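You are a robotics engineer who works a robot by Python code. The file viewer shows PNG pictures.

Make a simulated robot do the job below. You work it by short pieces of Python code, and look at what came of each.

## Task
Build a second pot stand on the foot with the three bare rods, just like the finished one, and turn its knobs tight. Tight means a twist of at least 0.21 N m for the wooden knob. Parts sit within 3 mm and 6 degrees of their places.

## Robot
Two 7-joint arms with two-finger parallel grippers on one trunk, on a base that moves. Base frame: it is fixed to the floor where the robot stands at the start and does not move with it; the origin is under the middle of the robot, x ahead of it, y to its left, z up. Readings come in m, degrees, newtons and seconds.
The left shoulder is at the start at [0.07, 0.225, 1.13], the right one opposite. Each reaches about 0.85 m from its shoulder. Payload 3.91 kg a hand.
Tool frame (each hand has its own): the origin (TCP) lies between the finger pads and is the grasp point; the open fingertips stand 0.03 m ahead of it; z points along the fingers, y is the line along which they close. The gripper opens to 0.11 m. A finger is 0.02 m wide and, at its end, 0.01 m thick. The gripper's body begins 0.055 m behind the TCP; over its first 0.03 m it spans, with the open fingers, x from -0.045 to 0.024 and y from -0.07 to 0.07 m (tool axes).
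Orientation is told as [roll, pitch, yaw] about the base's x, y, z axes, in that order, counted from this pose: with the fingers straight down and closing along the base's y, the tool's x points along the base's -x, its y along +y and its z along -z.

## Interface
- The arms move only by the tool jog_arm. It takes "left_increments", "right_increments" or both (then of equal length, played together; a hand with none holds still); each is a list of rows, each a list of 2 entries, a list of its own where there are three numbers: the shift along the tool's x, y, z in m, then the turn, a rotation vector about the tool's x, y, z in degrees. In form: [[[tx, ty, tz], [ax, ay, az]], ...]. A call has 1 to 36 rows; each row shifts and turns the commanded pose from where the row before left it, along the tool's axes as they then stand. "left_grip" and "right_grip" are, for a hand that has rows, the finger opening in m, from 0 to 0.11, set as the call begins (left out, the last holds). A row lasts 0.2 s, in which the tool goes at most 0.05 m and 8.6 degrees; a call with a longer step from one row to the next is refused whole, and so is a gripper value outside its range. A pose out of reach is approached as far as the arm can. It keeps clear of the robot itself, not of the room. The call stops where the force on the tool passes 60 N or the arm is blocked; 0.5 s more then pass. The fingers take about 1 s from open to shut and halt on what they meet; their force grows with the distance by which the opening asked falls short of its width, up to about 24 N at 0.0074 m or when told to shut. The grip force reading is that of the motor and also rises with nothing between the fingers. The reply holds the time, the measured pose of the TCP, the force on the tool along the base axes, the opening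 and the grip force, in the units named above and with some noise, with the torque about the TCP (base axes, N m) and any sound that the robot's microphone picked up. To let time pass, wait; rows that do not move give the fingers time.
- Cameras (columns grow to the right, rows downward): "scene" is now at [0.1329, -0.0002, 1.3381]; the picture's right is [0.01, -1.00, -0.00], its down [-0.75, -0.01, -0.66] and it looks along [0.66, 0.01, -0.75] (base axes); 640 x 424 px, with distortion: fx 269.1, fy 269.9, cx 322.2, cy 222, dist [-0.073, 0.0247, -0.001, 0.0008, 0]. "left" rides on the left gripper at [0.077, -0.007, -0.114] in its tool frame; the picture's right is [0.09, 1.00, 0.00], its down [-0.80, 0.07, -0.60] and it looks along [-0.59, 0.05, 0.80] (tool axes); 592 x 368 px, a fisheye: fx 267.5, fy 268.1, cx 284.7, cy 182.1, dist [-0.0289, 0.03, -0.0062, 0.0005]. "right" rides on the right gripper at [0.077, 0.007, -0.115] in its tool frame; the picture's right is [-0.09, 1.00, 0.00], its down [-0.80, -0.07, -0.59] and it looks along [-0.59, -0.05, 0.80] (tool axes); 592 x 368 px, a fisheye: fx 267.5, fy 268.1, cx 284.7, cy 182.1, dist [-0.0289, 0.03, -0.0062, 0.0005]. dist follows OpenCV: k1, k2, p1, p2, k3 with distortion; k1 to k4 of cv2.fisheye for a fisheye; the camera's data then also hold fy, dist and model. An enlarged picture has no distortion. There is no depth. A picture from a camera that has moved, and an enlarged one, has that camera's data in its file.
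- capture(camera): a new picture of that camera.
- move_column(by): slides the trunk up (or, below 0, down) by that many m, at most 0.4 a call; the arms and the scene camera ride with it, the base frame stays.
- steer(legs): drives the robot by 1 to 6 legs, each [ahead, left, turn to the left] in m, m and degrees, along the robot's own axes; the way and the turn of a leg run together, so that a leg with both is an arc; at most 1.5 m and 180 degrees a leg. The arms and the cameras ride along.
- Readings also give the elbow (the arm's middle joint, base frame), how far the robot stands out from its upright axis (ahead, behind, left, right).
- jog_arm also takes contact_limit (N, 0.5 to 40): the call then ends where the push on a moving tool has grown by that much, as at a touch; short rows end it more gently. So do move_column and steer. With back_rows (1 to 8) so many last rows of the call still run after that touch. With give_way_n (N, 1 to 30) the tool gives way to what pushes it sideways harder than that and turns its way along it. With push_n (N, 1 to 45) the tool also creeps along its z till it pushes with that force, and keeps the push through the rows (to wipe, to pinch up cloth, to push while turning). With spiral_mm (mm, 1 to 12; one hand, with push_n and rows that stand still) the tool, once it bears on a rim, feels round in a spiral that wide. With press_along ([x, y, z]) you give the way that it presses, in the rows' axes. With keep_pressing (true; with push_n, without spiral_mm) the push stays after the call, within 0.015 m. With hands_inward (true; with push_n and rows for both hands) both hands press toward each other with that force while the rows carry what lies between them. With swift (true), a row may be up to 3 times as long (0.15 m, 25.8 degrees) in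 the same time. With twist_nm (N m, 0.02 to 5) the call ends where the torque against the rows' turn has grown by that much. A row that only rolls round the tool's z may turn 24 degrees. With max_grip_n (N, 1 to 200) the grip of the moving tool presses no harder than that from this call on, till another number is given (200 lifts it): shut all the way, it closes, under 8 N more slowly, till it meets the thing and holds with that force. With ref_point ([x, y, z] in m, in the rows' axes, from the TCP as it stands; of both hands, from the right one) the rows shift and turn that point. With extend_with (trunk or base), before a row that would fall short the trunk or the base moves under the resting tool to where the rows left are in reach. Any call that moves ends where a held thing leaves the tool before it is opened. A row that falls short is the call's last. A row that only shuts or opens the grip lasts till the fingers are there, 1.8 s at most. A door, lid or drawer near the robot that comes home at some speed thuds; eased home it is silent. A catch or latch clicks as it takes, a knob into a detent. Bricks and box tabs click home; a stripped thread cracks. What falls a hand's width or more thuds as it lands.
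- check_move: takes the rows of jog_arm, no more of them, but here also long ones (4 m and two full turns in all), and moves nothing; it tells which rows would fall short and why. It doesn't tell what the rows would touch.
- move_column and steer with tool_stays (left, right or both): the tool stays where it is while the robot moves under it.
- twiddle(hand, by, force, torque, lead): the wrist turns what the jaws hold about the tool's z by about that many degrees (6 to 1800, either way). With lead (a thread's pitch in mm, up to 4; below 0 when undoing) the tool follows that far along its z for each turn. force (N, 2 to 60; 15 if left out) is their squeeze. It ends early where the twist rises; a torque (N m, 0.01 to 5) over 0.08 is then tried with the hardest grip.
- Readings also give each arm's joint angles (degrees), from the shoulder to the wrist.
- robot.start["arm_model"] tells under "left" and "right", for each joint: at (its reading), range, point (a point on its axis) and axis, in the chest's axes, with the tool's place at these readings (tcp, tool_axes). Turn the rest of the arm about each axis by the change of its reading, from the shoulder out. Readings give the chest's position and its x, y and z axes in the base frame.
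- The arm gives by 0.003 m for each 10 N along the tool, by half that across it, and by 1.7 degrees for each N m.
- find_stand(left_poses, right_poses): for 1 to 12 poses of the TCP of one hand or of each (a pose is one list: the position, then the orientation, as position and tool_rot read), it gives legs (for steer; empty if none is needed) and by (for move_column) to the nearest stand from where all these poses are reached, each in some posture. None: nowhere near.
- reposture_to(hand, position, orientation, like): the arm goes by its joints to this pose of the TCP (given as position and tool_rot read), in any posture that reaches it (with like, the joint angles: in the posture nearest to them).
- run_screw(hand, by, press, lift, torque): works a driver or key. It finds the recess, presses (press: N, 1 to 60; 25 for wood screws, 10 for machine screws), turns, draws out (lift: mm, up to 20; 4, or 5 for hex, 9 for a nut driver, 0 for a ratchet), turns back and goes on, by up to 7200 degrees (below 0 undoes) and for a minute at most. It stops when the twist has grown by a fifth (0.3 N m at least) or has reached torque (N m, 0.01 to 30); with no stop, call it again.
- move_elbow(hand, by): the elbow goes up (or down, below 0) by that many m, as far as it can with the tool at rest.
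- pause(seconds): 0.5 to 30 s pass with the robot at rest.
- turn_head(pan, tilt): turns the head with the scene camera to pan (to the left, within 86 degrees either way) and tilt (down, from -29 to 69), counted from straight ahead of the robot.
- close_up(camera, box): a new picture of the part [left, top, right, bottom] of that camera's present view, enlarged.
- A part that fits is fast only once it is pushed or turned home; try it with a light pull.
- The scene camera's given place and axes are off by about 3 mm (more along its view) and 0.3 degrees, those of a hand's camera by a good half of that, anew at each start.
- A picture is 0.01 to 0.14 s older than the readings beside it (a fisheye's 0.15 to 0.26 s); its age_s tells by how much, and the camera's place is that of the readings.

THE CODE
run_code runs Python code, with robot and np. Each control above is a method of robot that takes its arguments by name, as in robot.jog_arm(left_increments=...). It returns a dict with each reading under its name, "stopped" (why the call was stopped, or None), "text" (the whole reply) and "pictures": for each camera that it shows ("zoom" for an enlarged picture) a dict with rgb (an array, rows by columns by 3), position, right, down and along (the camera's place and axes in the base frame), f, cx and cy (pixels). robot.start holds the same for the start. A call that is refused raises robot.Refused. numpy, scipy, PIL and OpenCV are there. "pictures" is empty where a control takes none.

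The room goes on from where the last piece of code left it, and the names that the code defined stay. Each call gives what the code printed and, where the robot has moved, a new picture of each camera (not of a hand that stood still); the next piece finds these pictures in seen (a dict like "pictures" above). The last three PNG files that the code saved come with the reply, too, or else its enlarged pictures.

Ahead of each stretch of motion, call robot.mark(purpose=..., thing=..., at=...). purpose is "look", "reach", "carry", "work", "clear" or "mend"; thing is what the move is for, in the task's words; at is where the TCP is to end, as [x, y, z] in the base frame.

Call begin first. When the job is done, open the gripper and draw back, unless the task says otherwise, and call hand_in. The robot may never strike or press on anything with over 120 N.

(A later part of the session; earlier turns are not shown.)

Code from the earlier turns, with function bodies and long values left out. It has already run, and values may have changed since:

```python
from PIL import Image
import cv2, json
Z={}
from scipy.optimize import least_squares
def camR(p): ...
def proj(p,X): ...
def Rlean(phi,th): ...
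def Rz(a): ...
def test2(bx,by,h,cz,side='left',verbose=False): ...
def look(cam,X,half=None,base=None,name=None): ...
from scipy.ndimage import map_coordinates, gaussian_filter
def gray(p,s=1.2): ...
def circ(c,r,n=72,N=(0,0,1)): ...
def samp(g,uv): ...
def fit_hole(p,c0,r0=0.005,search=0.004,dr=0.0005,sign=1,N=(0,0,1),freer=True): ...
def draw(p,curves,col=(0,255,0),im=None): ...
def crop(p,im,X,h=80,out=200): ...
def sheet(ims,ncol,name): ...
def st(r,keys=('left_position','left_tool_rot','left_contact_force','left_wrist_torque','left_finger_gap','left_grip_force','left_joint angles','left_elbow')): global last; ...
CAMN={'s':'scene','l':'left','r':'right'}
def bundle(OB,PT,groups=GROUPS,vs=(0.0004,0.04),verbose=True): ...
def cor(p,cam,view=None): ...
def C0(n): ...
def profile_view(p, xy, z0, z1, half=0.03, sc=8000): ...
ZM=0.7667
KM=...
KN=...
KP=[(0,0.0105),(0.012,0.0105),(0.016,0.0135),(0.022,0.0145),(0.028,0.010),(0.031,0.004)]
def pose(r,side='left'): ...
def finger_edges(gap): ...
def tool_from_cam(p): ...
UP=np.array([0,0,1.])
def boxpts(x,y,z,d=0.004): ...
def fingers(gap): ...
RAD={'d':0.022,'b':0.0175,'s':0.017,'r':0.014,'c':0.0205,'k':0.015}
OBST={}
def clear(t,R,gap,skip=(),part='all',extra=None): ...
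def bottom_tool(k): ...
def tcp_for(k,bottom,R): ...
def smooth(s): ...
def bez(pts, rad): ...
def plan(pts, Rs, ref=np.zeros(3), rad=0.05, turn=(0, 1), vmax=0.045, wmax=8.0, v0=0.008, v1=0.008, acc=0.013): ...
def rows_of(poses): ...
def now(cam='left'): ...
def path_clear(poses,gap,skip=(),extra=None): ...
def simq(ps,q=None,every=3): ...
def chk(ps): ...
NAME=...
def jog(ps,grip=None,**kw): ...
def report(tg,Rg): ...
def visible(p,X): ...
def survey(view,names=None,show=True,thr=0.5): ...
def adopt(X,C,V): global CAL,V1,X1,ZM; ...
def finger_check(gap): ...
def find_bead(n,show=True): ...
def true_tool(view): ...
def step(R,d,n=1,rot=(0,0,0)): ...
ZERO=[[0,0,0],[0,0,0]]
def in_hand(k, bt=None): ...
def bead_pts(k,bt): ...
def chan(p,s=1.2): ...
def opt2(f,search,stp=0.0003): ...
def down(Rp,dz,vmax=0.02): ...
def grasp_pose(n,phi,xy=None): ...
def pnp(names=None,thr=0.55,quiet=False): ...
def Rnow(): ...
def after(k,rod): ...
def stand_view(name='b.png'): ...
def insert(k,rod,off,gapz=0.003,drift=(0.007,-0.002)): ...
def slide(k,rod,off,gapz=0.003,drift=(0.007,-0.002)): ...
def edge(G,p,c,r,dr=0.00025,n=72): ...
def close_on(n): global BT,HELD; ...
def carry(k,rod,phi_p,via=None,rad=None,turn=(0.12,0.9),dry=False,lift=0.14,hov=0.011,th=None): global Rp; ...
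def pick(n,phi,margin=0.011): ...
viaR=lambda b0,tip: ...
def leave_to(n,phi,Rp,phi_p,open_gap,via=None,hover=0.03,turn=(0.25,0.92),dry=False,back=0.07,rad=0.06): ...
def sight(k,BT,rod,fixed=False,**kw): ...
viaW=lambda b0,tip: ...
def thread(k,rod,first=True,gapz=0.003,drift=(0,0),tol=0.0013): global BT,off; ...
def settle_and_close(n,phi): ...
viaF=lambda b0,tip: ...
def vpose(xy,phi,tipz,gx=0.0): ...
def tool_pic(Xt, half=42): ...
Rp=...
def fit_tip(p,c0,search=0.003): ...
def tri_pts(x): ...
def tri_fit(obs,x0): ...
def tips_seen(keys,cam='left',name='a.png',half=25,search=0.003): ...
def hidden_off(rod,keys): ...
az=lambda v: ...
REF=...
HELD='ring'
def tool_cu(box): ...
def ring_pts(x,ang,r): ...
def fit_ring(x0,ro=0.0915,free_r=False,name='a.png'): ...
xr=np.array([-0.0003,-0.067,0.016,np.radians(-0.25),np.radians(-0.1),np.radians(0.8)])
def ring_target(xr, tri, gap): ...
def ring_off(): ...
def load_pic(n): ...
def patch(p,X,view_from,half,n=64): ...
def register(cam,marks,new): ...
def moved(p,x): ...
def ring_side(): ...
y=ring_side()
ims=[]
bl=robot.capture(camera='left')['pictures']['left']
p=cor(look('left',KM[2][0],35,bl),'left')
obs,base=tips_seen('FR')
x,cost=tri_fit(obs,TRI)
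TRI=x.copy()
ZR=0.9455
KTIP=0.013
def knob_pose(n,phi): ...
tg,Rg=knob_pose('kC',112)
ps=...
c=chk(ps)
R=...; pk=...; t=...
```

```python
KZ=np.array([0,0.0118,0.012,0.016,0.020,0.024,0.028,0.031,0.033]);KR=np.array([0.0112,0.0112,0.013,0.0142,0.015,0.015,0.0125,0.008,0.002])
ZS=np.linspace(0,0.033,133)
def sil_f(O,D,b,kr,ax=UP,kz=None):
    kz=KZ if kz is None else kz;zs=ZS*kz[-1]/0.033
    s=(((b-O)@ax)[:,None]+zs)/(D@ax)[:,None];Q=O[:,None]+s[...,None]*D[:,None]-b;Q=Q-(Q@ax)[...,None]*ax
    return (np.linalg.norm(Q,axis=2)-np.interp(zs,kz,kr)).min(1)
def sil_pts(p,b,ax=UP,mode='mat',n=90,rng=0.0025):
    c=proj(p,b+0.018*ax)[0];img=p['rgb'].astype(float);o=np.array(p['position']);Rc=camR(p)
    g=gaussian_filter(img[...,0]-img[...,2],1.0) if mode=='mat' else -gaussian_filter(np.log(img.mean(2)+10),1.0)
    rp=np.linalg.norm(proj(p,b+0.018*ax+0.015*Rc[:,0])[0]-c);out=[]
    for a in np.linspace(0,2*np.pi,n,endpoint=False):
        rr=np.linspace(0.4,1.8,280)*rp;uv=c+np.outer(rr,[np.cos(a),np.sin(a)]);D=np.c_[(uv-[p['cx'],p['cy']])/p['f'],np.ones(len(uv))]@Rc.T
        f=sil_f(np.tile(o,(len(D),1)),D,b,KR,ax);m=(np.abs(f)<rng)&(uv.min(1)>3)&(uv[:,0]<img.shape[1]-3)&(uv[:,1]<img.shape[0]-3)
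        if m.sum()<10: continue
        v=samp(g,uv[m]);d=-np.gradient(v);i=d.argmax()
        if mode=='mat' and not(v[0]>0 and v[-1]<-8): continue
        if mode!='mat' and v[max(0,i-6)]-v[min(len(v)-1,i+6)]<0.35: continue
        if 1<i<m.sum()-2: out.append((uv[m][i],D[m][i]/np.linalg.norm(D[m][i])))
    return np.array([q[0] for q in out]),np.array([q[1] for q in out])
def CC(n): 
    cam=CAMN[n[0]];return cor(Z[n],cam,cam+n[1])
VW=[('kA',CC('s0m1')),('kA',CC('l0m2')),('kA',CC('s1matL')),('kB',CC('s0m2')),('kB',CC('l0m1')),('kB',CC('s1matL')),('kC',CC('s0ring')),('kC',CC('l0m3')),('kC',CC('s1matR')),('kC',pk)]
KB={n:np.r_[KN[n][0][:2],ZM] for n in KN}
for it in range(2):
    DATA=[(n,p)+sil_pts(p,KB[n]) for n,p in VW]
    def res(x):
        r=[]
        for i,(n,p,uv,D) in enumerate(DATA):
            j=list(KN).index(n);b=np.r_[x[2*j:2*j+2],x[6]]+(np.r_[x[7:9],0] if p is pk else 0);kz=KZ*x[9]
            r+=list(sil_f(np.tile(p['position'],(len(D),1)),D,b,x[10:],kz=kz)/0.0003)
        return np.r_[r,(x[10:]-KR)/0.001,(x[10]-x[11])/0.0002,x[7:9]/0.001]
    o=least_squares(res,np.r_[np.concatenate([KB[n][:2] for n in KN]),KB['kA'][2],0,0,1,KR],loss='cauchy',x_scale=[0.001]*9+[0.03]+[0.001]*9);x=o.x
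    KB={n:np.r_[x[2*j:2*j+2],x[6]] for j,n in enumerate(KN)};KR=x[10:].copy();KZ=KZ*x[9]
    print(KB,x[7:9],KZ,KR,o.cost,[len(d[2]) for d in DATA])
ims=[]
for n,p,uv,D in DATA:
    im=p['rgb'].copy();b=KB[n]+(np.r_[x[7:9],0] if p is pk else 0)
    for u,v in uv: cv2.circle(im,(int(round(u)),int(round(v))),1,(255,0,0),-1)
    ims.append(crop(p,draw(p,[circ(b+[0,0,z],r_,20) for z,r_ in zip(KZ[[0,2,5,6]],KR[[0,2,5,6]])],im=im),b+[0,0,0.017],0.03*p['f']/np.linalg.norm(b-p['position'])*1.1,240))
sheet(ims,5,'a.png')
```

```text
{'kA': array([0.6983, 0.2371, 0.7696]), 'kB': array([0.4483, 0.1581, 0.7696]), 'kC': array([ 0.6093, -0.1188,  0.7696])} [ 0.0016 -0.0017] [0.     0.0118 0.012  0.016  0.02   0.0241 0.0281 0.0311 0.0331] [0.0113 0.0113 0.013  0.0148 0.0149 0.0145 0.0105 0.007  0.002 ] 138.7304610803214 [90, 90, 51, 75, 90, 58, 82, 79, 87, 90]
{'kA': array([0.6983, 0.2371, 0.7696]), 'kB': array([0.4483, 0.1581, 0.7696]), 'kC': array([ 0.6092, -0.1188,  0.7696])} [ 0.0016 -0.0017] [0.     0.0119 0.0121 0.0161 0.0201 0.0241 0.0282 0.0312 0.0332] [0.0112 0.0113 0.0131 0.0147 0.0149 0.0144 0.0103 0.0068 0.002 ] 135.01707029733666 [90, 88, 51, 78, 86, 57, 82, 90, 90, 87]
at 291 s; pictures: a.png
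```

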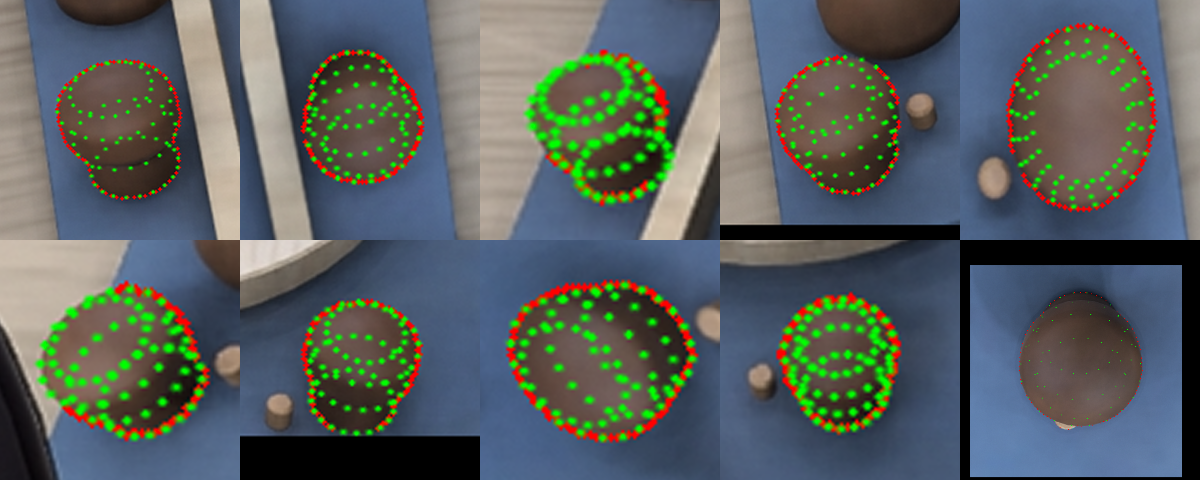

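```python
ZK=0.7696;KTIP=0.0115;RAD['k']=0.015
def knob_fit(p,b0,zsig=0.001,mode='mat',ax=UP,tilt=False,name=None):
    b=np.array(b0,float);a=np.array(ax,float);e1=np.cross(a,[0,1,0.]);e1/=np.linalg.norm(e1);e2=np.cross(a,e1)
    for rng in (0.0035,0.0015):
        uv,D=sil_pts(p,b,a,mode,120,rng);O=np.tile(p['position'],(len(D),1))
        axf=lambda x:(np.array(ax)+x[3]*e1+x[4]*e2)/np.linalg.norm(np.array(ax)+x[3]*e1+x[4]*e2)
        o=least_squares(lambda x:np.r_[sil_f(O,D,x[:3],KR,axf(x))/0.0003,(x[2]-b0[2])/zsig,x[3:]/(0.05 if tilt else 1e-5)],np.r_[b,0,0],loss='cauchy',x_scale=[0.001]*3+[0.02]*2);b=o.x[:3];a=axf(o.x)
    if name:
        im=p['rgb'].copy()
        for u,v in uv: cv2.circle(im,(int(round(u)),int(round(v))),1,(255,0,0),-1)
        Image.fromarray(draw(p,[circ(b+z*a,r_,30,a) for z,r_ in zip(KZ[[0,2,4,6]],KR[[0,2,4,6]])],im=im)).save(name)
    return b,a,len(D),round(o.cost,1)
def knob_in_tool(n,name='a.png'):
    base=robot.capture(camera='left')['pictures']['left'];tt,RR=tool_from_cam(base);p=cor(look('left',KB[n]+[0,0,0.018],36,base),'left')
    b,a,m,c=knob_fit(p,KB[n]-[0,0,0.0008],0.0006,name=name);bt=RR.T@(b-tt);print('knob bottom in tool',(bt*1000).round(2),m,c);return bt,RR
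KBT=np.array([0,-0.0005,0.03+KTIP])
def knob_down(n,phi):
    bt,RR=knob_in_tool(n);t,R=Rnow();b=t+R@bt;Rg=Rlean(phi,0);tg=b-Rg@KBT
    ps=plan([t,tg+[0,0,0.6*(t[2]-tg[2])],tg],[R,Rg],rad=0.008,turn=(0,0.5),vmax=0.005,v0=0.005,v1=0.003)
    r=jog(ps+[ps[-1]]*2,0.040,contact_limit=3);return knob_in_tool(n)[0]
bt=knob_down('kC',112)
```

```text
knob bottom in tool [ 1.4   1.58 75.69] 119 9.3
t 292.5 stopped: None | position=[0.6088, -0.1207, 0.8115] tool_rot=[-0.1, -0.2, 112.2] contact_force=[0.6, 0.4, -0.7] wrist_torque=[0.03, 0.01, -0.01] finger_gap=0.04 grip_force=0.1 joint angles=[94.3, 58.9, -123.7, 115.0, -61.7, -10.4, -92.6] elbow=[0.5171, 0.1123, 1.2125]
knob bottom in tool [-0.13 -1.81 41.88] 117 3.2
at 293 s; pictures: scene, left, a.png
```

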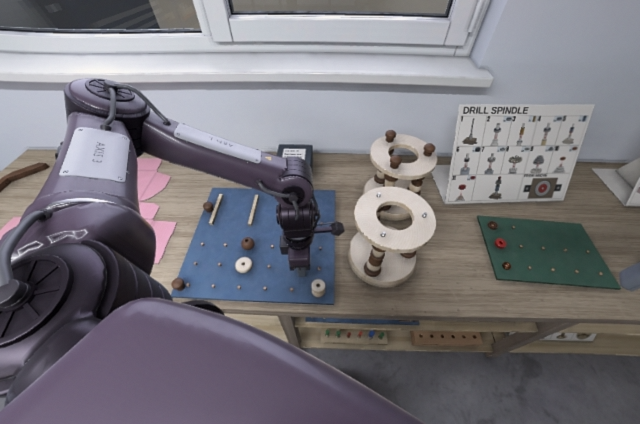

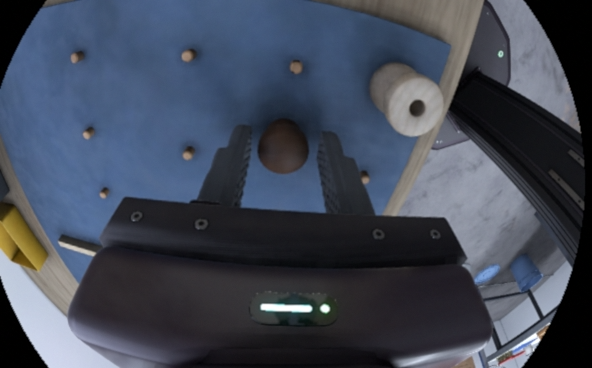

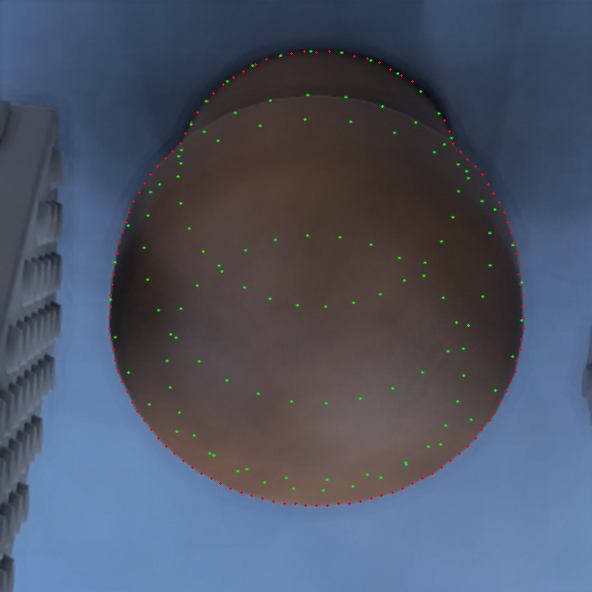

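```python
def knob_held(name='a.png',mode='mat'):
    p=tool_pic([0,0,0.024],36);b,a,m,c=knob_fit(p,KHB,0.0004,mode=mode,ax=[0,0,-1.],tilt=True,name=name);print('held',(b*1000).round(2),'axis deg',np.degrees(a[:2]).round(2),m,c);return b,a
def knob_close(n,bt):
    global KHB,HELD
    if abs(bt[1]+0.0006)>0.0008 or abs(bt[0])>0.0007:
        r=jog([[[float(bt[0])*0.8,float(bt[1]+0.0006)*0.8,0],[0,0,0]],ZERO,ZERO]);bt=knob_in_tool(n)[0]
    KHB=bt.copy();KHB[1]=-0.0006
    r=jog([ZERO,ZERO],0.0);HELD=NAME['k'];OBST.pop(n,None);return knob_held()
kb,ka=knob_close('kC',bt)
```

```text
t 293.2 stopped: None | position=[0.6106, -0.1191, 0.8104] tool_rot=[-0.1, -0.2, 112.3] contact_force=[-0.3, 0.3, 0.4] wrist_torque=[0.02, 0.0, 0.0] finger_gap=0.04 grip_force=0.1 joint angles=[94.3, 59.0, -123.7, 114.8, -61.7, -10.2, -92.9] elbow=[0.515, 0.1132, 1.218]
knob bottom in tool [-0.04 -0.71 41.47] 118 3.3
t 294.2 stopped: None | position=[0.6106, -0.1194, 0.8107] tool_rot=[0.0, -0.2, 112.3] contact_force=[-0.3, 0.4, 0.3] wrist_torque=[0.02, -0.01, -0.01] finger_gap=0.0284 grip_force=24.1 joint angles=[94.4, 59.0, -123.7, 114.8, -61.7, -10.1, -92.9] elbow=[0.517, 0.1123, 1.2142]
held [ 0.44 -0.85 42.18] axis deg [-0.36  0.03] 102 7.0
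at 294 s; pictures: scene, left, a.png
```

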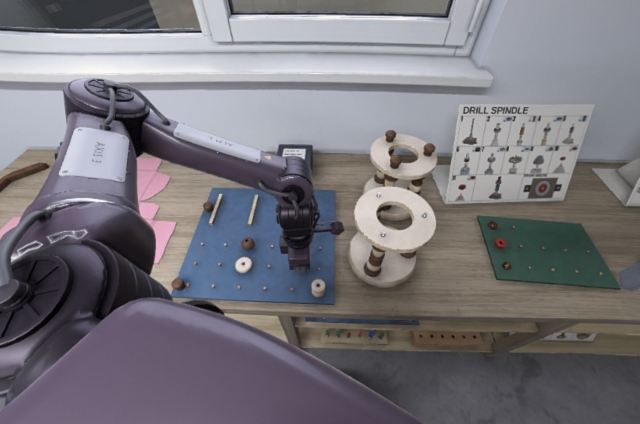

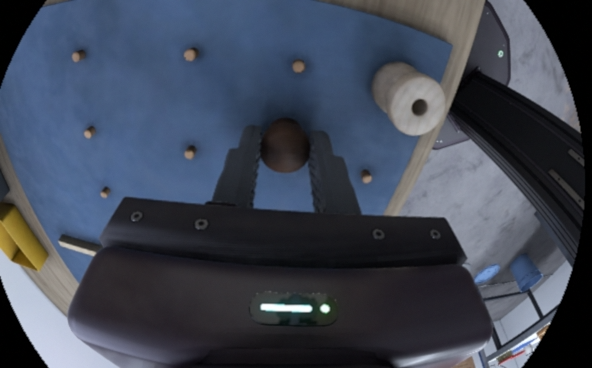

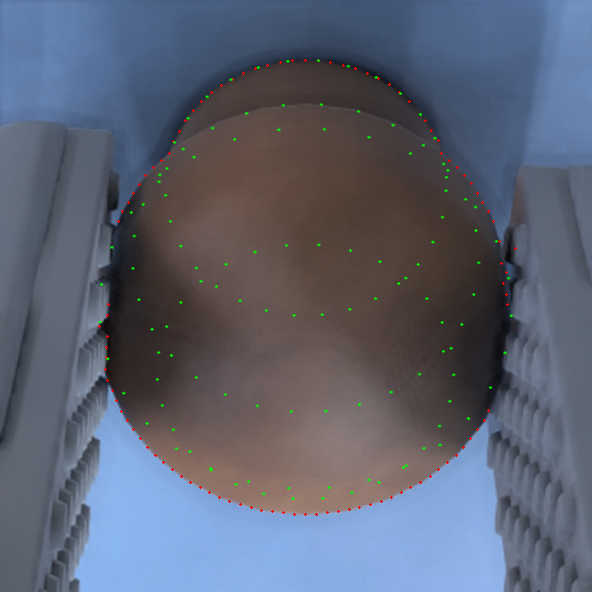

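```python
BT=np.array([0.0001,-0.0008,0.0416])
def knob_carry(rod,phi0,phi1,via,rad,bias=(0,0.0012,0.002),turn=(0.08,0.85)):
    global Rp
    t,R=Rnow();b0=t+R@BT;tip=tri_pts(TRI)[rod]+bias;Rp=Rlean(phi1,0)
    ps=plan([b0]+via(b0,tip)+[tip+[0,0,0.034],tip+[0,0,0.012]],[R,Rlean((phi0+phi1)/2,0),Rp],ref=BT,rad=rad+[(0.04,0.018)],turn=turn,v0=0.006,v1=0.004,acc=0.011,vmax=0.045)
    KPT=np.concatenate([circ(BT-[0,0,z],r_,16) for z,r_ in ((0,0.0112),(0.02,0.015))])
    print(len(ps),path_clear(ps,0.03,extra=KPT));c=chk(ps);print(c)
    if not c.startswith('every'): return None
    robot.mark(purpose='carry',thing=NAME['k'],at=(tip-bias-Rp@BT).round(4).tolist())
    r=jog(ps+[ps[-1]]*2);report(*ps[-1]);return ps
if knob_carry('F',112,256,lambda b0,tip:[b0+[0,0,0.10],np.r_[0.635,-0.16,0.985]],[(0.06,0.05),(0.06,0.06)]):
    KHB=BT.copy();knob_held('c.png','any')
    off=hidden_off('F','LR');stand_view('b.png')
```

```text
25 6peg 17peg 35peg 46new 56new 68new 81new 80new 79new 80new 77new 76new 71new 68new 65new 61new 57new 54new 47new 43new 43new 33F 23F 15F
every row is in reach
t 300.3 stopped: None | position=[0.6603, -0.2979, 1.009] tool_rot=[-0.2, 0.1, -104.3] contact_force=[0.4, -0.4, 0.2] wrist_torque=[-0.02, 0.0, -0.02] finger_gap=0.0284 grip_force=23.8 joint angles=[121.9, 25.7, -118.4, 104.3, -69.9, 24.2, 73.6] elbow=[0.5559, -0.0314, 1.353]
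cam-pose err mm [ 0.03 -0.6   0.62] deg [ 0.16  0.16 -0.27] | reading err [ 1.14 -0.97 -1.2 ] [ 0.15  0.17 -0.3 ]
held [ 0.37 -0.92 42.54] axis deg [-0.34  0.46] 118 14.8
L [-1.69  2.12  0.  ] 0.34
R [-1.64  1.69  0.  ] 0.61
off [ -1.87   1.37 -14.07] yaw 0.07
at 300 s; pictures: scene, left, c.png, a.png, b.png
```

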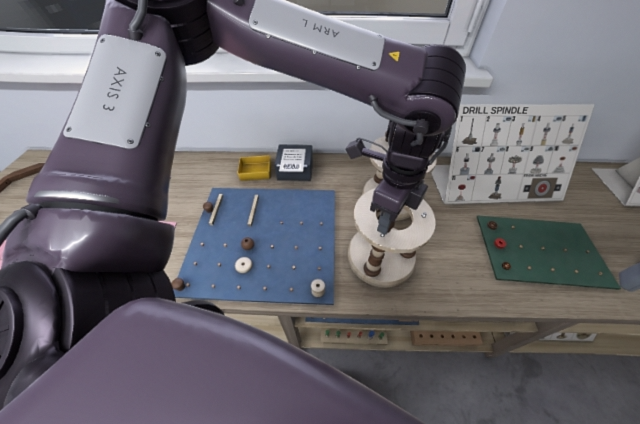

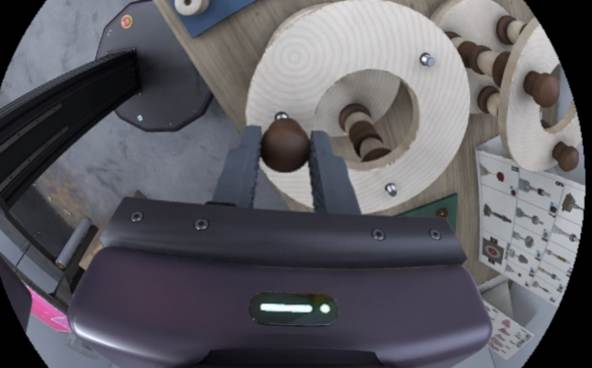

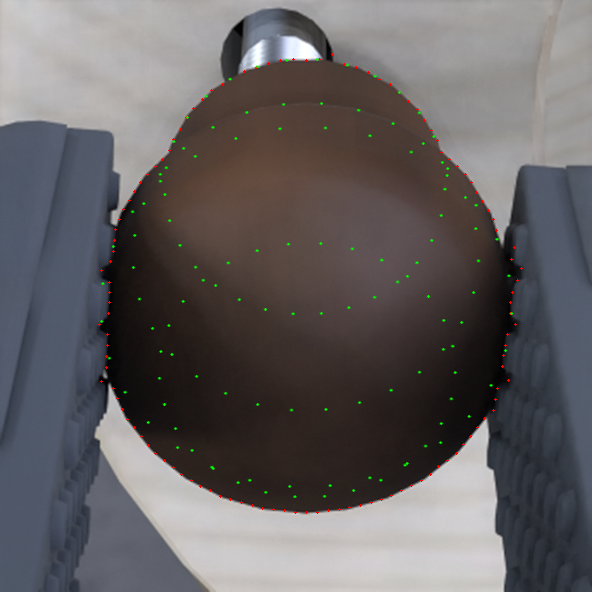

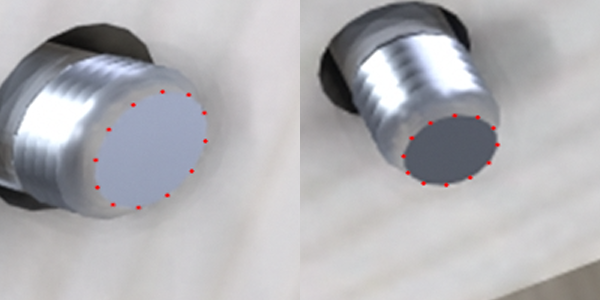

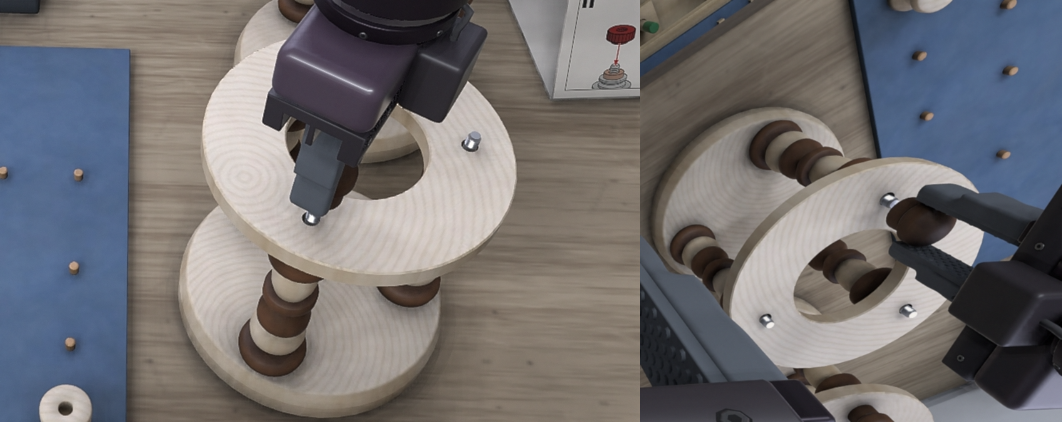

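```python
t,R=Rnow();r=jog(step(R,[off[0]*0.9,off[1]*0.9-0.001,off[2]+0.004],2)+[ZERO]*2)
off=hidden_off('F','LR')
def knob_view(rod,off,name='b.png'):
    base=robot.capture(camera='left')['pictures']['left'];tt,RR=tool_from_cam(base);b=tt+RR@BT;tp=b+off
    p=cor(look('left',b,30,base),'left');ims=[cv2.resize(draw(p,[circ(b,0.0112,36)],im=draw(p,[circ(tp-[0,0,0.009],0.004,16)],(255,0,0))),(422,422))]
    for cam in ('scene','right'):
        p=look(cam,tp,22);ims.append(crop(p,p['rgb'],tp+[0,0,0.008],150,422))
    Image.fromarray(np.hstack(ims)).save(name)
knob_view('F',off)
```

```text
t 301.4 stopped: None | position=[0.6577, -0.2977, 0.9987] tool_rot=[-0.2, 0.1, -104.2] contact_force=[1.3, 0.6, -0.3] wrist_torque=[-0.01, -0.03, -0.01] finger_gap=0.0284 grip_force=24.1 joint angles=[120.6, 25.6, -118.6, 104.6, -69.2, 22.8, 74.2] elbow=[0.5584, -0.0322, 1.3449]
L [-2.23  1.8   0.  ] 0.34
R [-2.02  1.86  0.  ] 0.61
off [-0.26  1.18 -4.13] yaw 0.09
at 301 s; pictures: scene, left, a.png, b.png
```

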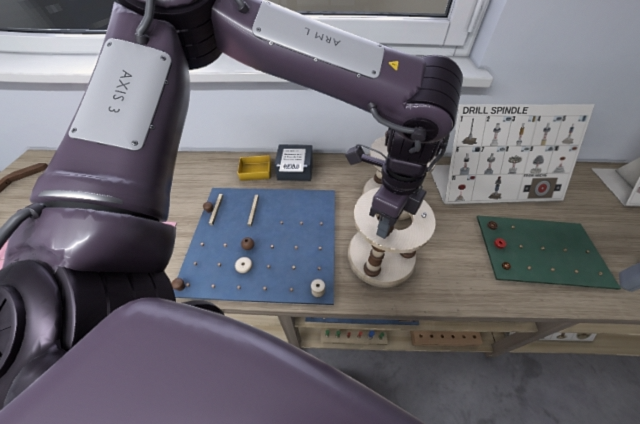

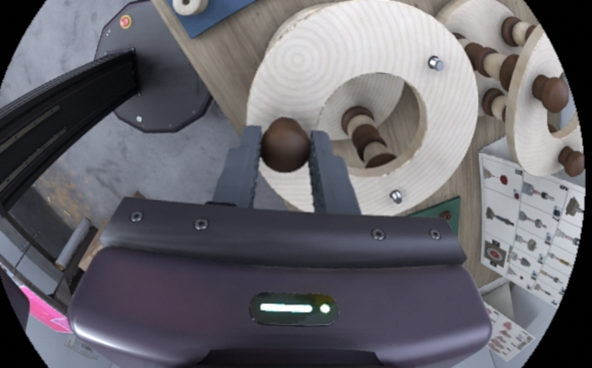

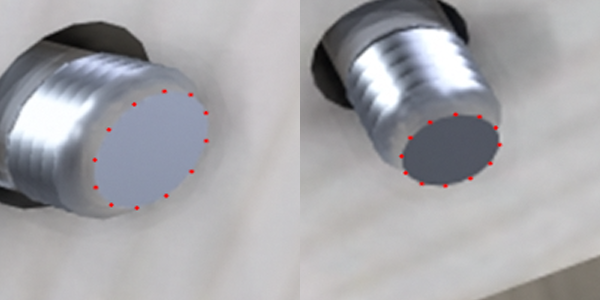

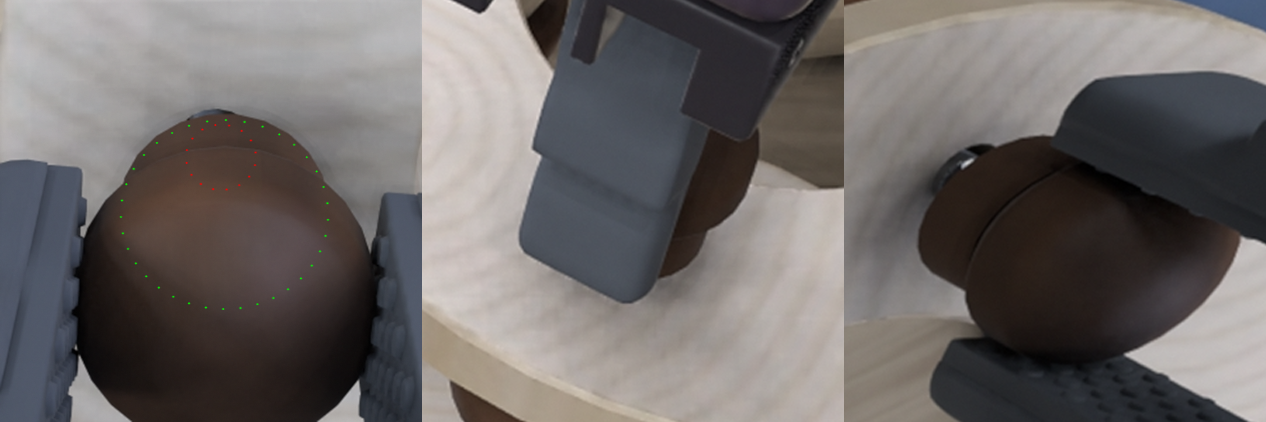

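```python
t,R=Rnow();r=jog(step(R,[off[0]*0.8,off[1]*0.75,-0.001])+[ZERO]*2)
off=hidden_off('F','LR')
if np.hypot(*off[:2])<0.0009:
    r=jog(step(R,[off[0]*0.5,off[1]*0.5,off[2]-0.007],5),contact_limit=3)
    r=jog([ZERO]);off=hidden_off('F','LR');knob_view('F',off);knob_held('c.png','any');print(r['text'])
```

```text
t 302.1 stopped: None | position=[0.657, -0.2988, 0.9971] tool_rot=[-0.2, 0.1, -104.3] contact_force=[-0.7, 0.2, 0.7] wrist_torque=[0.0, -0.01, -0.01] finger_gap=0.0284 grip_force=23.4 joint angles=[120.5, 25.9, -118.7, 105.0, -69.1, 22.6, 74.3] elbow=[0.5584, -0.0344, 1.3431]
L [-1.06  1.35  0.  ] 0.34
R [-1.08  1.41  0.  ] 0.61
off [ 0.74  0.41 -2.63] yaw -0.02
t 303.3 stopped: stopped in row 4 (left hand): the force on the tool changed by as much as was asked; the commanded pose now lies on the row's line, as far along as the tool got | position=[0.6578, -0.2968, 0.9938] tool_rot=[-0.3, 0.0, -104.3] contact_force=[-3.0, -1.3, -1.7] wrist_torque=[0.0, 0.0, 0.01] finger_gap=0.0284 grip_force=23.9 joint angles=[120.0, 25.9, -118.9, 104.7, -68.9, 22.2, 74.1] elbow=[0.5616, -0.0314, 1.3449]
t 303.6 stopped: None | position=[0.6578, -0.2969, 0.9938] tool_rot=[-0.3, 0.1, -104.3] contact_force=[-3.4, 1.0, -0.7] wrist_torque=[-0.06, -0.03, -0.03] finger_gap=0.0284 grip_force=24.0 joint angles=[120.0, 25.8, -118.9, 104.6, -68.9, 22.2, 74.0] elbow=[0.5614, -0.0332, 1.3409]
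L [-1.1   0.26  0.  ] 0.34
R [-1.48 -0.19  0.  ] 0.61
off [ 0.1  -0.39  1.3 ] yaw -0.14
held [ 0.3  -0.84 42.44] axis deg [0.21 0.15] 111 13.2
time: 303.6
left_position: [0.6578, -0.2969, 0.9938]
left_tool_rot: [-0.3, 0.1, -104.3]
left_contact_force: [-3.4, 1.0, -0.7]
left_mean force: [-2.09, 0.19, -1.26]
left_wrist_torque: [-0.06, -0.03, -0.03]
left_finger_gap: 0.0284
left_grip_force: 24.0
left_joint angles: [120.0, 25.8, -118.9, 104.6, -68.9, 22.2, 74.0]
left_elbow: [0.5614, -0.0332, 1.3409]
right_position: [0.5053, -0.6014, 1.1977]
right_tool_rot: [0.1, 0.1, -12.2]
right_contact_force: [0.1, -0.1, -0.3]
right_mean force: [0.49, -0.06, 0.19]
right_wrist_torque: [0.0, 0.0, 0.0]
right_finger_gap: 0.1101
right_grip_force: 0.0
right_joint angles: [-9.4, 142.2, 40.4, 117.4, -77.9, 54.5, 147.8]
right_elbow: [0.2188, -0.7151, 1.4503]
left joints allow a turn about the tool's z of: [260.0, -100.0]
trunk travel left (down, up): [-0.707, 0.233]
robot x, y, heading: [0.1848, -0.3009, -12.0]
stands out: [0.523, 0.265, 0.412, 0.477]
chest position: [0.1858, -0.2993, 1.2121]
chest axes: [[0.9773, -0.2117, -0.0032], [0.2117, 0.9773, 0.0005], [0.003, -0.0012, 1.0]]
head pan, tilt: [32.0, 52.0]
at 304 s; pictures: scene, left, a.png, b.png, c.png
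```

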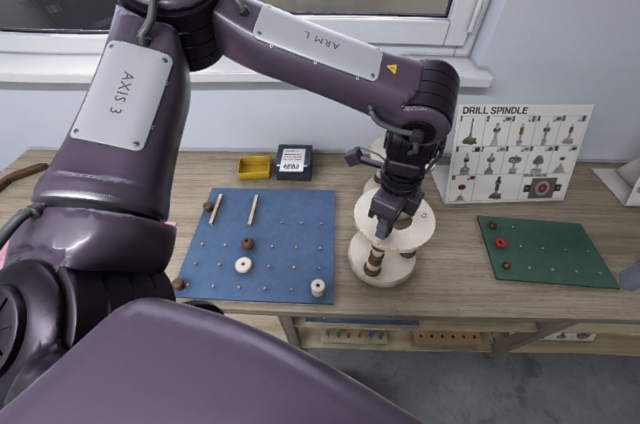

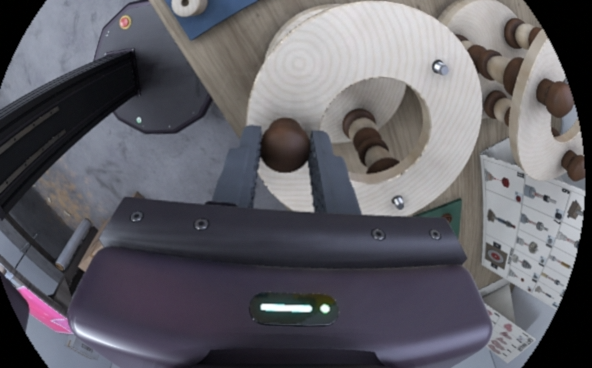

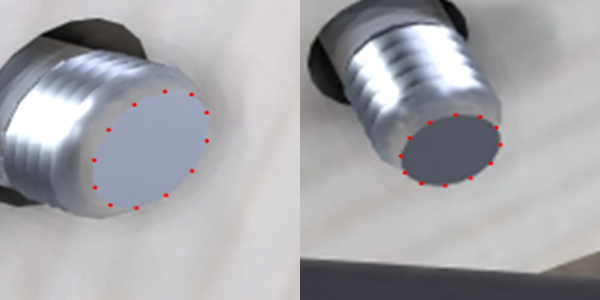

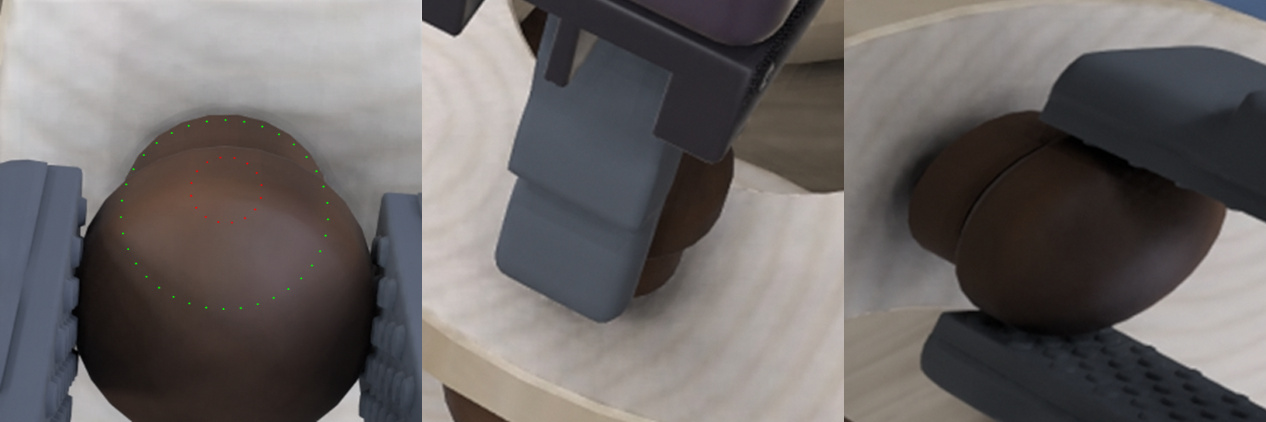

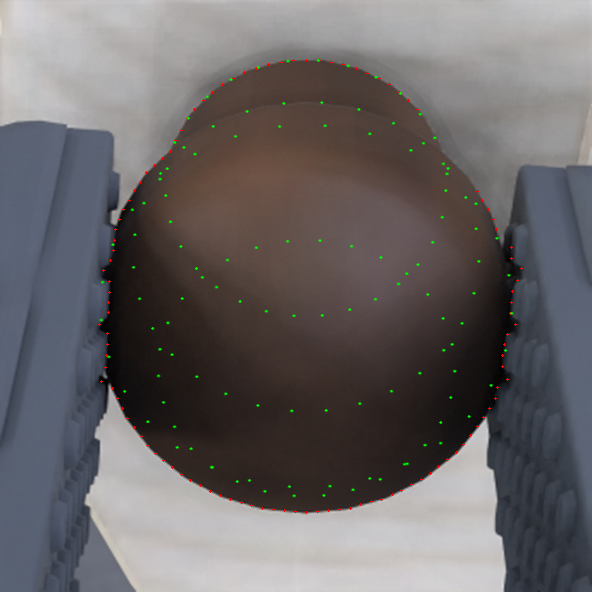

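```python
robot.mark(purpose='work',thing=NAME['k'],at=[0.658,-0.297,0.987])
z0=last['left_position'][2]
r=st(robot.twiddle(hand='left',by=720,force=15,torque=0.08,lead=1.25));print(r['text'])
stand_view('b.png')
```

```text
t 342.2 stopped: None | position=[0.6565, -0.2983, 0.9917] tool_rot=[-0.1, -0.5, 75.9] contact_force=[-0.3, 0.9, -0.7] wrist_torque=[0.01, 0.01, 0.01] finger_gap=0.0446 grip_force=0.0 joint angles=[110.3, 28.8, -106.8, 103.1, -79.8, 15.1, -108.8] elbow=[0.5757, -0.0227, 1.3008]
time: 342.2
left_position: [0.6565, -0.2983, 0.9917]
left_tool_rot: [-0.1, -0.5, 75.9]
left_contact_force: [-0.3, 0.9, -0.7]
left_mean force: [0.38, 0.24, -0.08]
left_wrist_torque: [0.01, 0.01, 0.01]
left_finger_gap: 0.0446
left_grip_force: 0.0
left_joint angles: [110.3, 28.8, -106.8, 103.1, -79.8, 15.1, -108.8]
left_elbow: [0.5757, -0.0227, 1.3008]
right_position: [0.5055, -0.6014, 1.1976]
right_tool_rot: [0.1, 0.1, -12.2]
right_contact_force: [-0.1, -0.1, 0.1]
right_mean force: [-0.22, -0.07, 0.06]
right_wrist_torque: [0.01, -0.03, 0.03]
right_finger_gap: 0.1101
right_grip_force: 0.1
right_joint angles: [-9.3, 142.1, 40.4, 117.4, -77.9, 54.5, 147.8]
right_elbow: [0.2175, -0.7156, 1.4505]
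trunk travel left (down, up): [-0.707, 0.233]
robot x, y, heading: [0.1848, -0.3009, -12.0]
stands out: [0.521, 0.265, 0.421, 0.478]
chest position: [0.1862, -0.2994, 1.2123]
chest axes: [[0.9773, -0.2117, -0.0036], [0.2117, 0.9773, 0.0005], [0.0034, -0.0012, 1.0]]
head pan, tilt: [32.0, 52.0]
fingers rolled: 720.0
strokes: 5
at 342 s; pictures: scene, left, b.png
```

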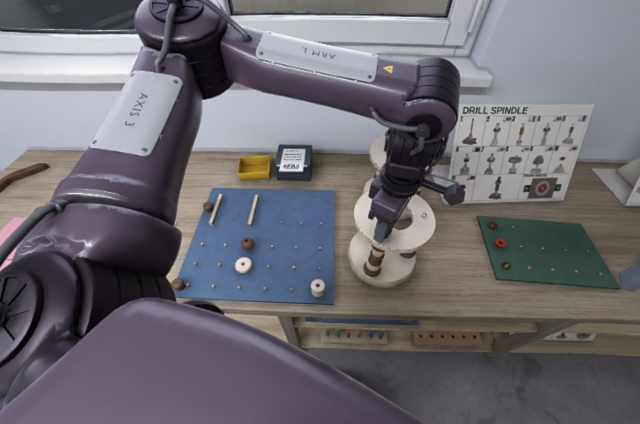

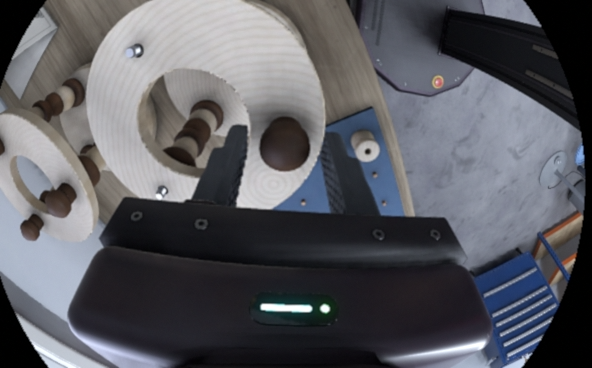

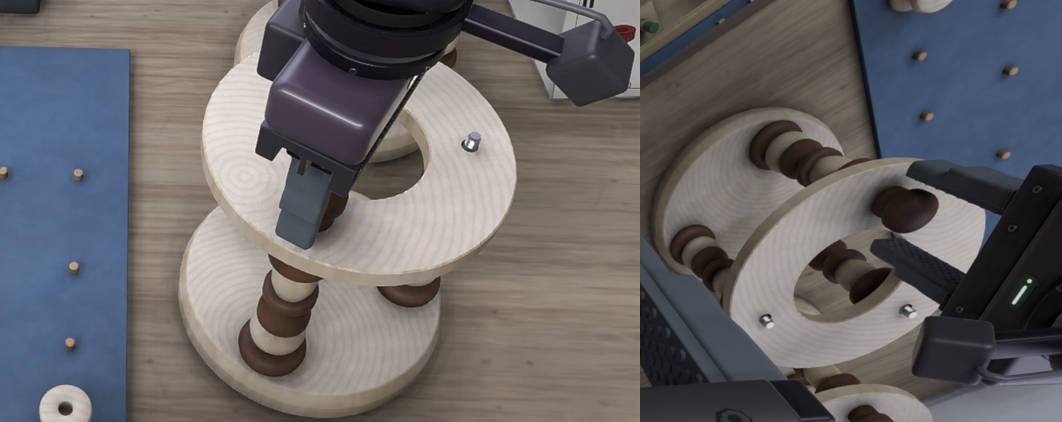

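```python
def knob_depth(rod,keys):
    obs,base=tips_seen(keys);x,cost=tri_fit(obs,TRI);P=tri_pts(x);tt,RR=tool_from_cam(base)
    p=cor(look('left',P[rod]+[0,0,0.014],36,base),'left');b=P[rod]-[0,0,0.004]
    for rng in (0.003,0.0015):
        uv,D=sil_pts(p,b,UP,'any',120,rng);O=np.tile(p['position'],(len(D),1))
        o=least_squares(lambda y:np.r_[sil_f(O,D,y,KR)/0.0003,(y[:2]-P[rod][:2])/0.00005],b,loss='cauchy',x_scale=0.001);b=o.x
    print('depth on rod mm',round((P[rod][2]-b[2])*1000,2),'n',len(D),round(o.cost,1),'knob bottom in tool',(RR.T@(b-tt)*1000).round(1),'stand',((x-TRI)*[1000,1000,1000,57.3]).round(2))
    Image.fromarray(draw(p,[circ(b+[0,0,z],r_,30) for z,r_ in zip(KZ[[0,2,4,6]],KR[[0,2,4,6]])])).save('c.png');return b,x
b,x=knob_depth('F','LR')
base=robot.capture(camera='left')['pictures']['left'];p=cor(look('left',tri_pts(x)['R'],22,base),'left')
p=cor(look('left',x[:3],75,base),'left')
for z in (0.944,0.945,0.946,0.947): print(z,fit_hole(p,np.r_[x[:2],z],0.0415,0.002,0.0004))
```

```text
L [-0.74  1.52  0.  ] 0.49
R [-0.7  1.   0. ] 0.5
depth on rod mm 4.59 n 110 13.3 knob bottom in tool [ 0.8 -1.  43.2] stand [-1.19  0.97  0.64  0.08]
0.944 (array([ 0.7225, -0.3102,  0.944 ]), np.float64(0.04189242543302619), np.float64(0.28360754550219675))
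0.945 (array([ 0.722 , -0.3106,  0.945 ]), np.float64(0.04163623618701791), np.float64(0.2843316594221126))
0.946 (array([ 0.7215, -0.311 ,  0.946 ]), np.float64(0.04143880161157098), np.float64(0.2845313506012715))
0.947 (array([ 0.7219, -0.3116,  0.947 ]), np.float64(0.041678682969684466), np.float64(0.26323100194063387))
at 342 s; pictures: a.png, c.png
```

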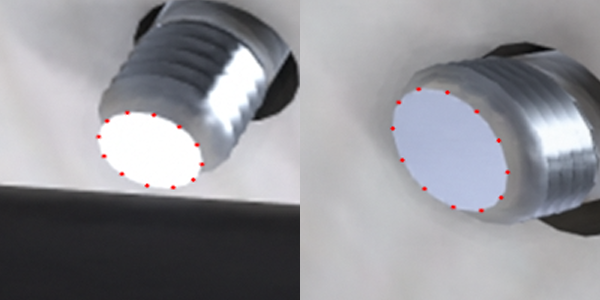

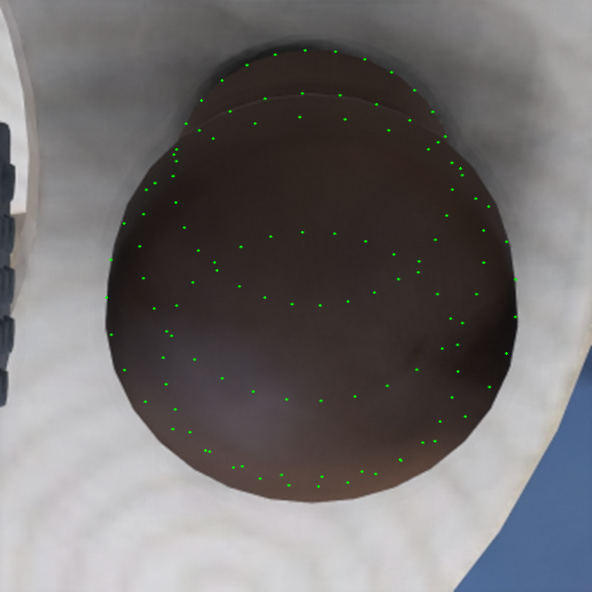

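```python
r=st(robot.twiddle(hand='left',by=1620,force=15,torque=0.08,lead=1.25));print(r['text'].split('head pan')[1])
stand_view('b.png')
```

```text
t 396.4 stopped: the twist at the wrist rose to the torque asked for | position=[0.6569, -0.2968, 0.9903] tool_rot=[-1.3, -0.6, 140.3] contact_force=[0.0, -0.1, -0.2] wrist_torque=[0.02, 0.03, 0.0] finger_gap=0.0446 grip_force=0.0 joint angles=[105.7, 28.9, -101.4, 101.7, -84.7, 12.1, -45.5] elbow=[0.5844, -0.0245, 1.2812]
, tilt: [32.0, 52.0]
fingers rolled: 706.0
strokes: 6
stopped: the twist at the wrist rose to the torque asked for
at 396 s; pictures: scene, left, b.png
```

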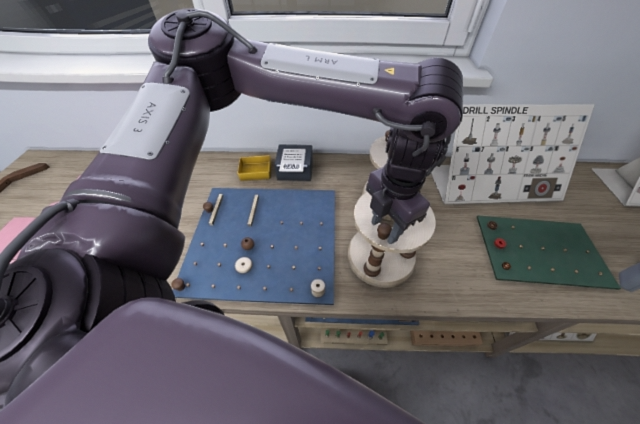

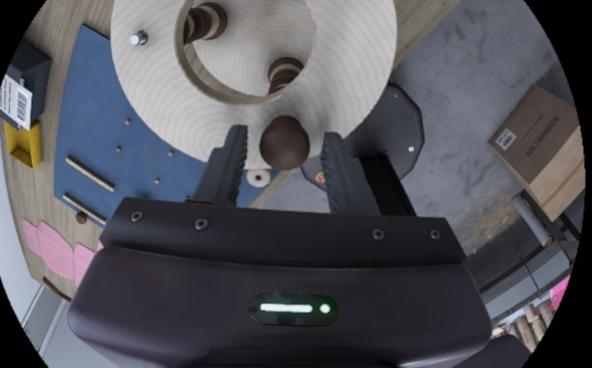

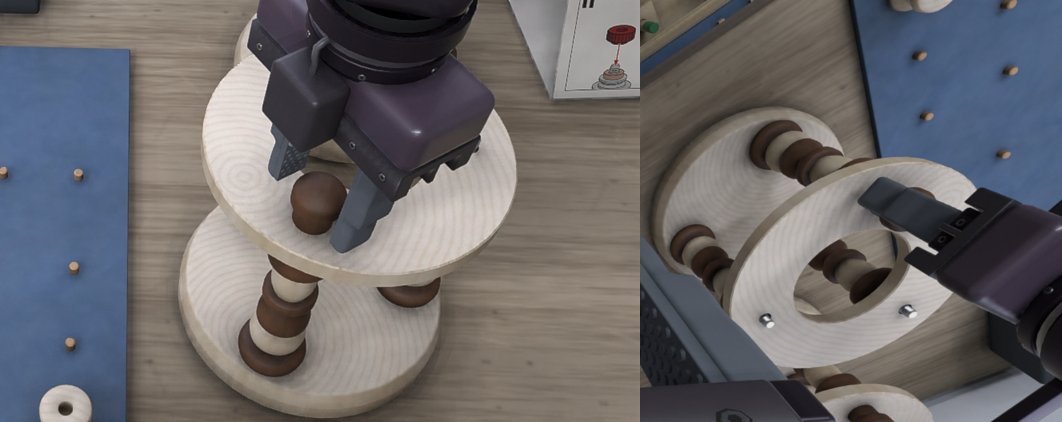

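```python
import inspect
P=tri_pts(TRI);print(P)
print(last['text'])
ims=[]
for cam,h in (('scene',20),('right',22),('left',60)):
    p=look(cam,P['F']+[0,0,0.004],h,name=cam+'_k');ims.append(cv2.resize(p['rgb'],(600,600)));print(cam,p['position'],p['rgb'].shape)
Image.fromarray(np.hstack(ims)).save('a.png')
Image.fromarray(robot.capture(camera='left')['pictures']['left']['rgb']).resize((1184,736)).save('b.png')
```

```text
{'L': array([ 0.7675, -0.2632,  0.9546]), 'F': array([ 0.6584, -0.2978,  0.9546]), 'R': array([ 0.743 , -0.375 ,  0.9546])}
time: 396.4
left_position: [0.6569, -0.2968, 0.9903]
left_tool_rot: [-1.3, -0.6, 140.3]
left_contact_force: [0.0, -0.1, -0.2]
left_mean force: [0.29, -0.09, -0.52]
left_wrist_torque: [0.02, 0.03, 0.0]
left_finger_gap: 0.0446
left_grip_force: 0.0
left_joint angles: [105.7, 28.9, -101.4, 101.7, -84.7, 12.1, -45.5]
left_elbow: [0.5844, -0.0245, 1.2812]
right_position: [0.5056, -0.6014, 1.1975]
right_tool_rot: [0.1, 0.1, -12.2]
right_contact_force: [-0.3, 0.1, 0.7]
right_mean force: [0.05, 0.12, 0.27]
right_wrist_torque: [-0.03, 0.0, -0.01]
right_finger_gap: 0.1101
right_grip_force: 0.1
right_joint angles: [-9.3, 142.1, 40.4, 117.4, -77.9, 54.5, 147.8]
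right_elbow: [0.2175, -0.7156, 1.4505]
trunk travel left (down, up): [-0.707, 0.233]
robot x, y, heading: [0.1848, -0.3009, -12.0]
stands out: [0.563, 0.265, 0.419, 0.478]
chest position: [0.1863, -0.2993, 1.2123]
chest axes: [[0.9773, -0.2117, -0.0036], [0.2117, 0.9773, 0.0005], [0.0035, -0.0012, 1.0]]
head pan, tilt: [32.0, 52.0]
fingers rolled: 706.0
strokes: 6
stopped: the twist at the wrist rose to the torque asked for
scene [ 0.3061 -0.2852  1.4159] (422, 640, 3)
right [ 0.4307 -0.5793  1.3133] (592, 592, 3)
left [ 0.7191 -0.3437  1.1046] (592, 592, 3)
at 396 s; pictures: a.png, b.png
```

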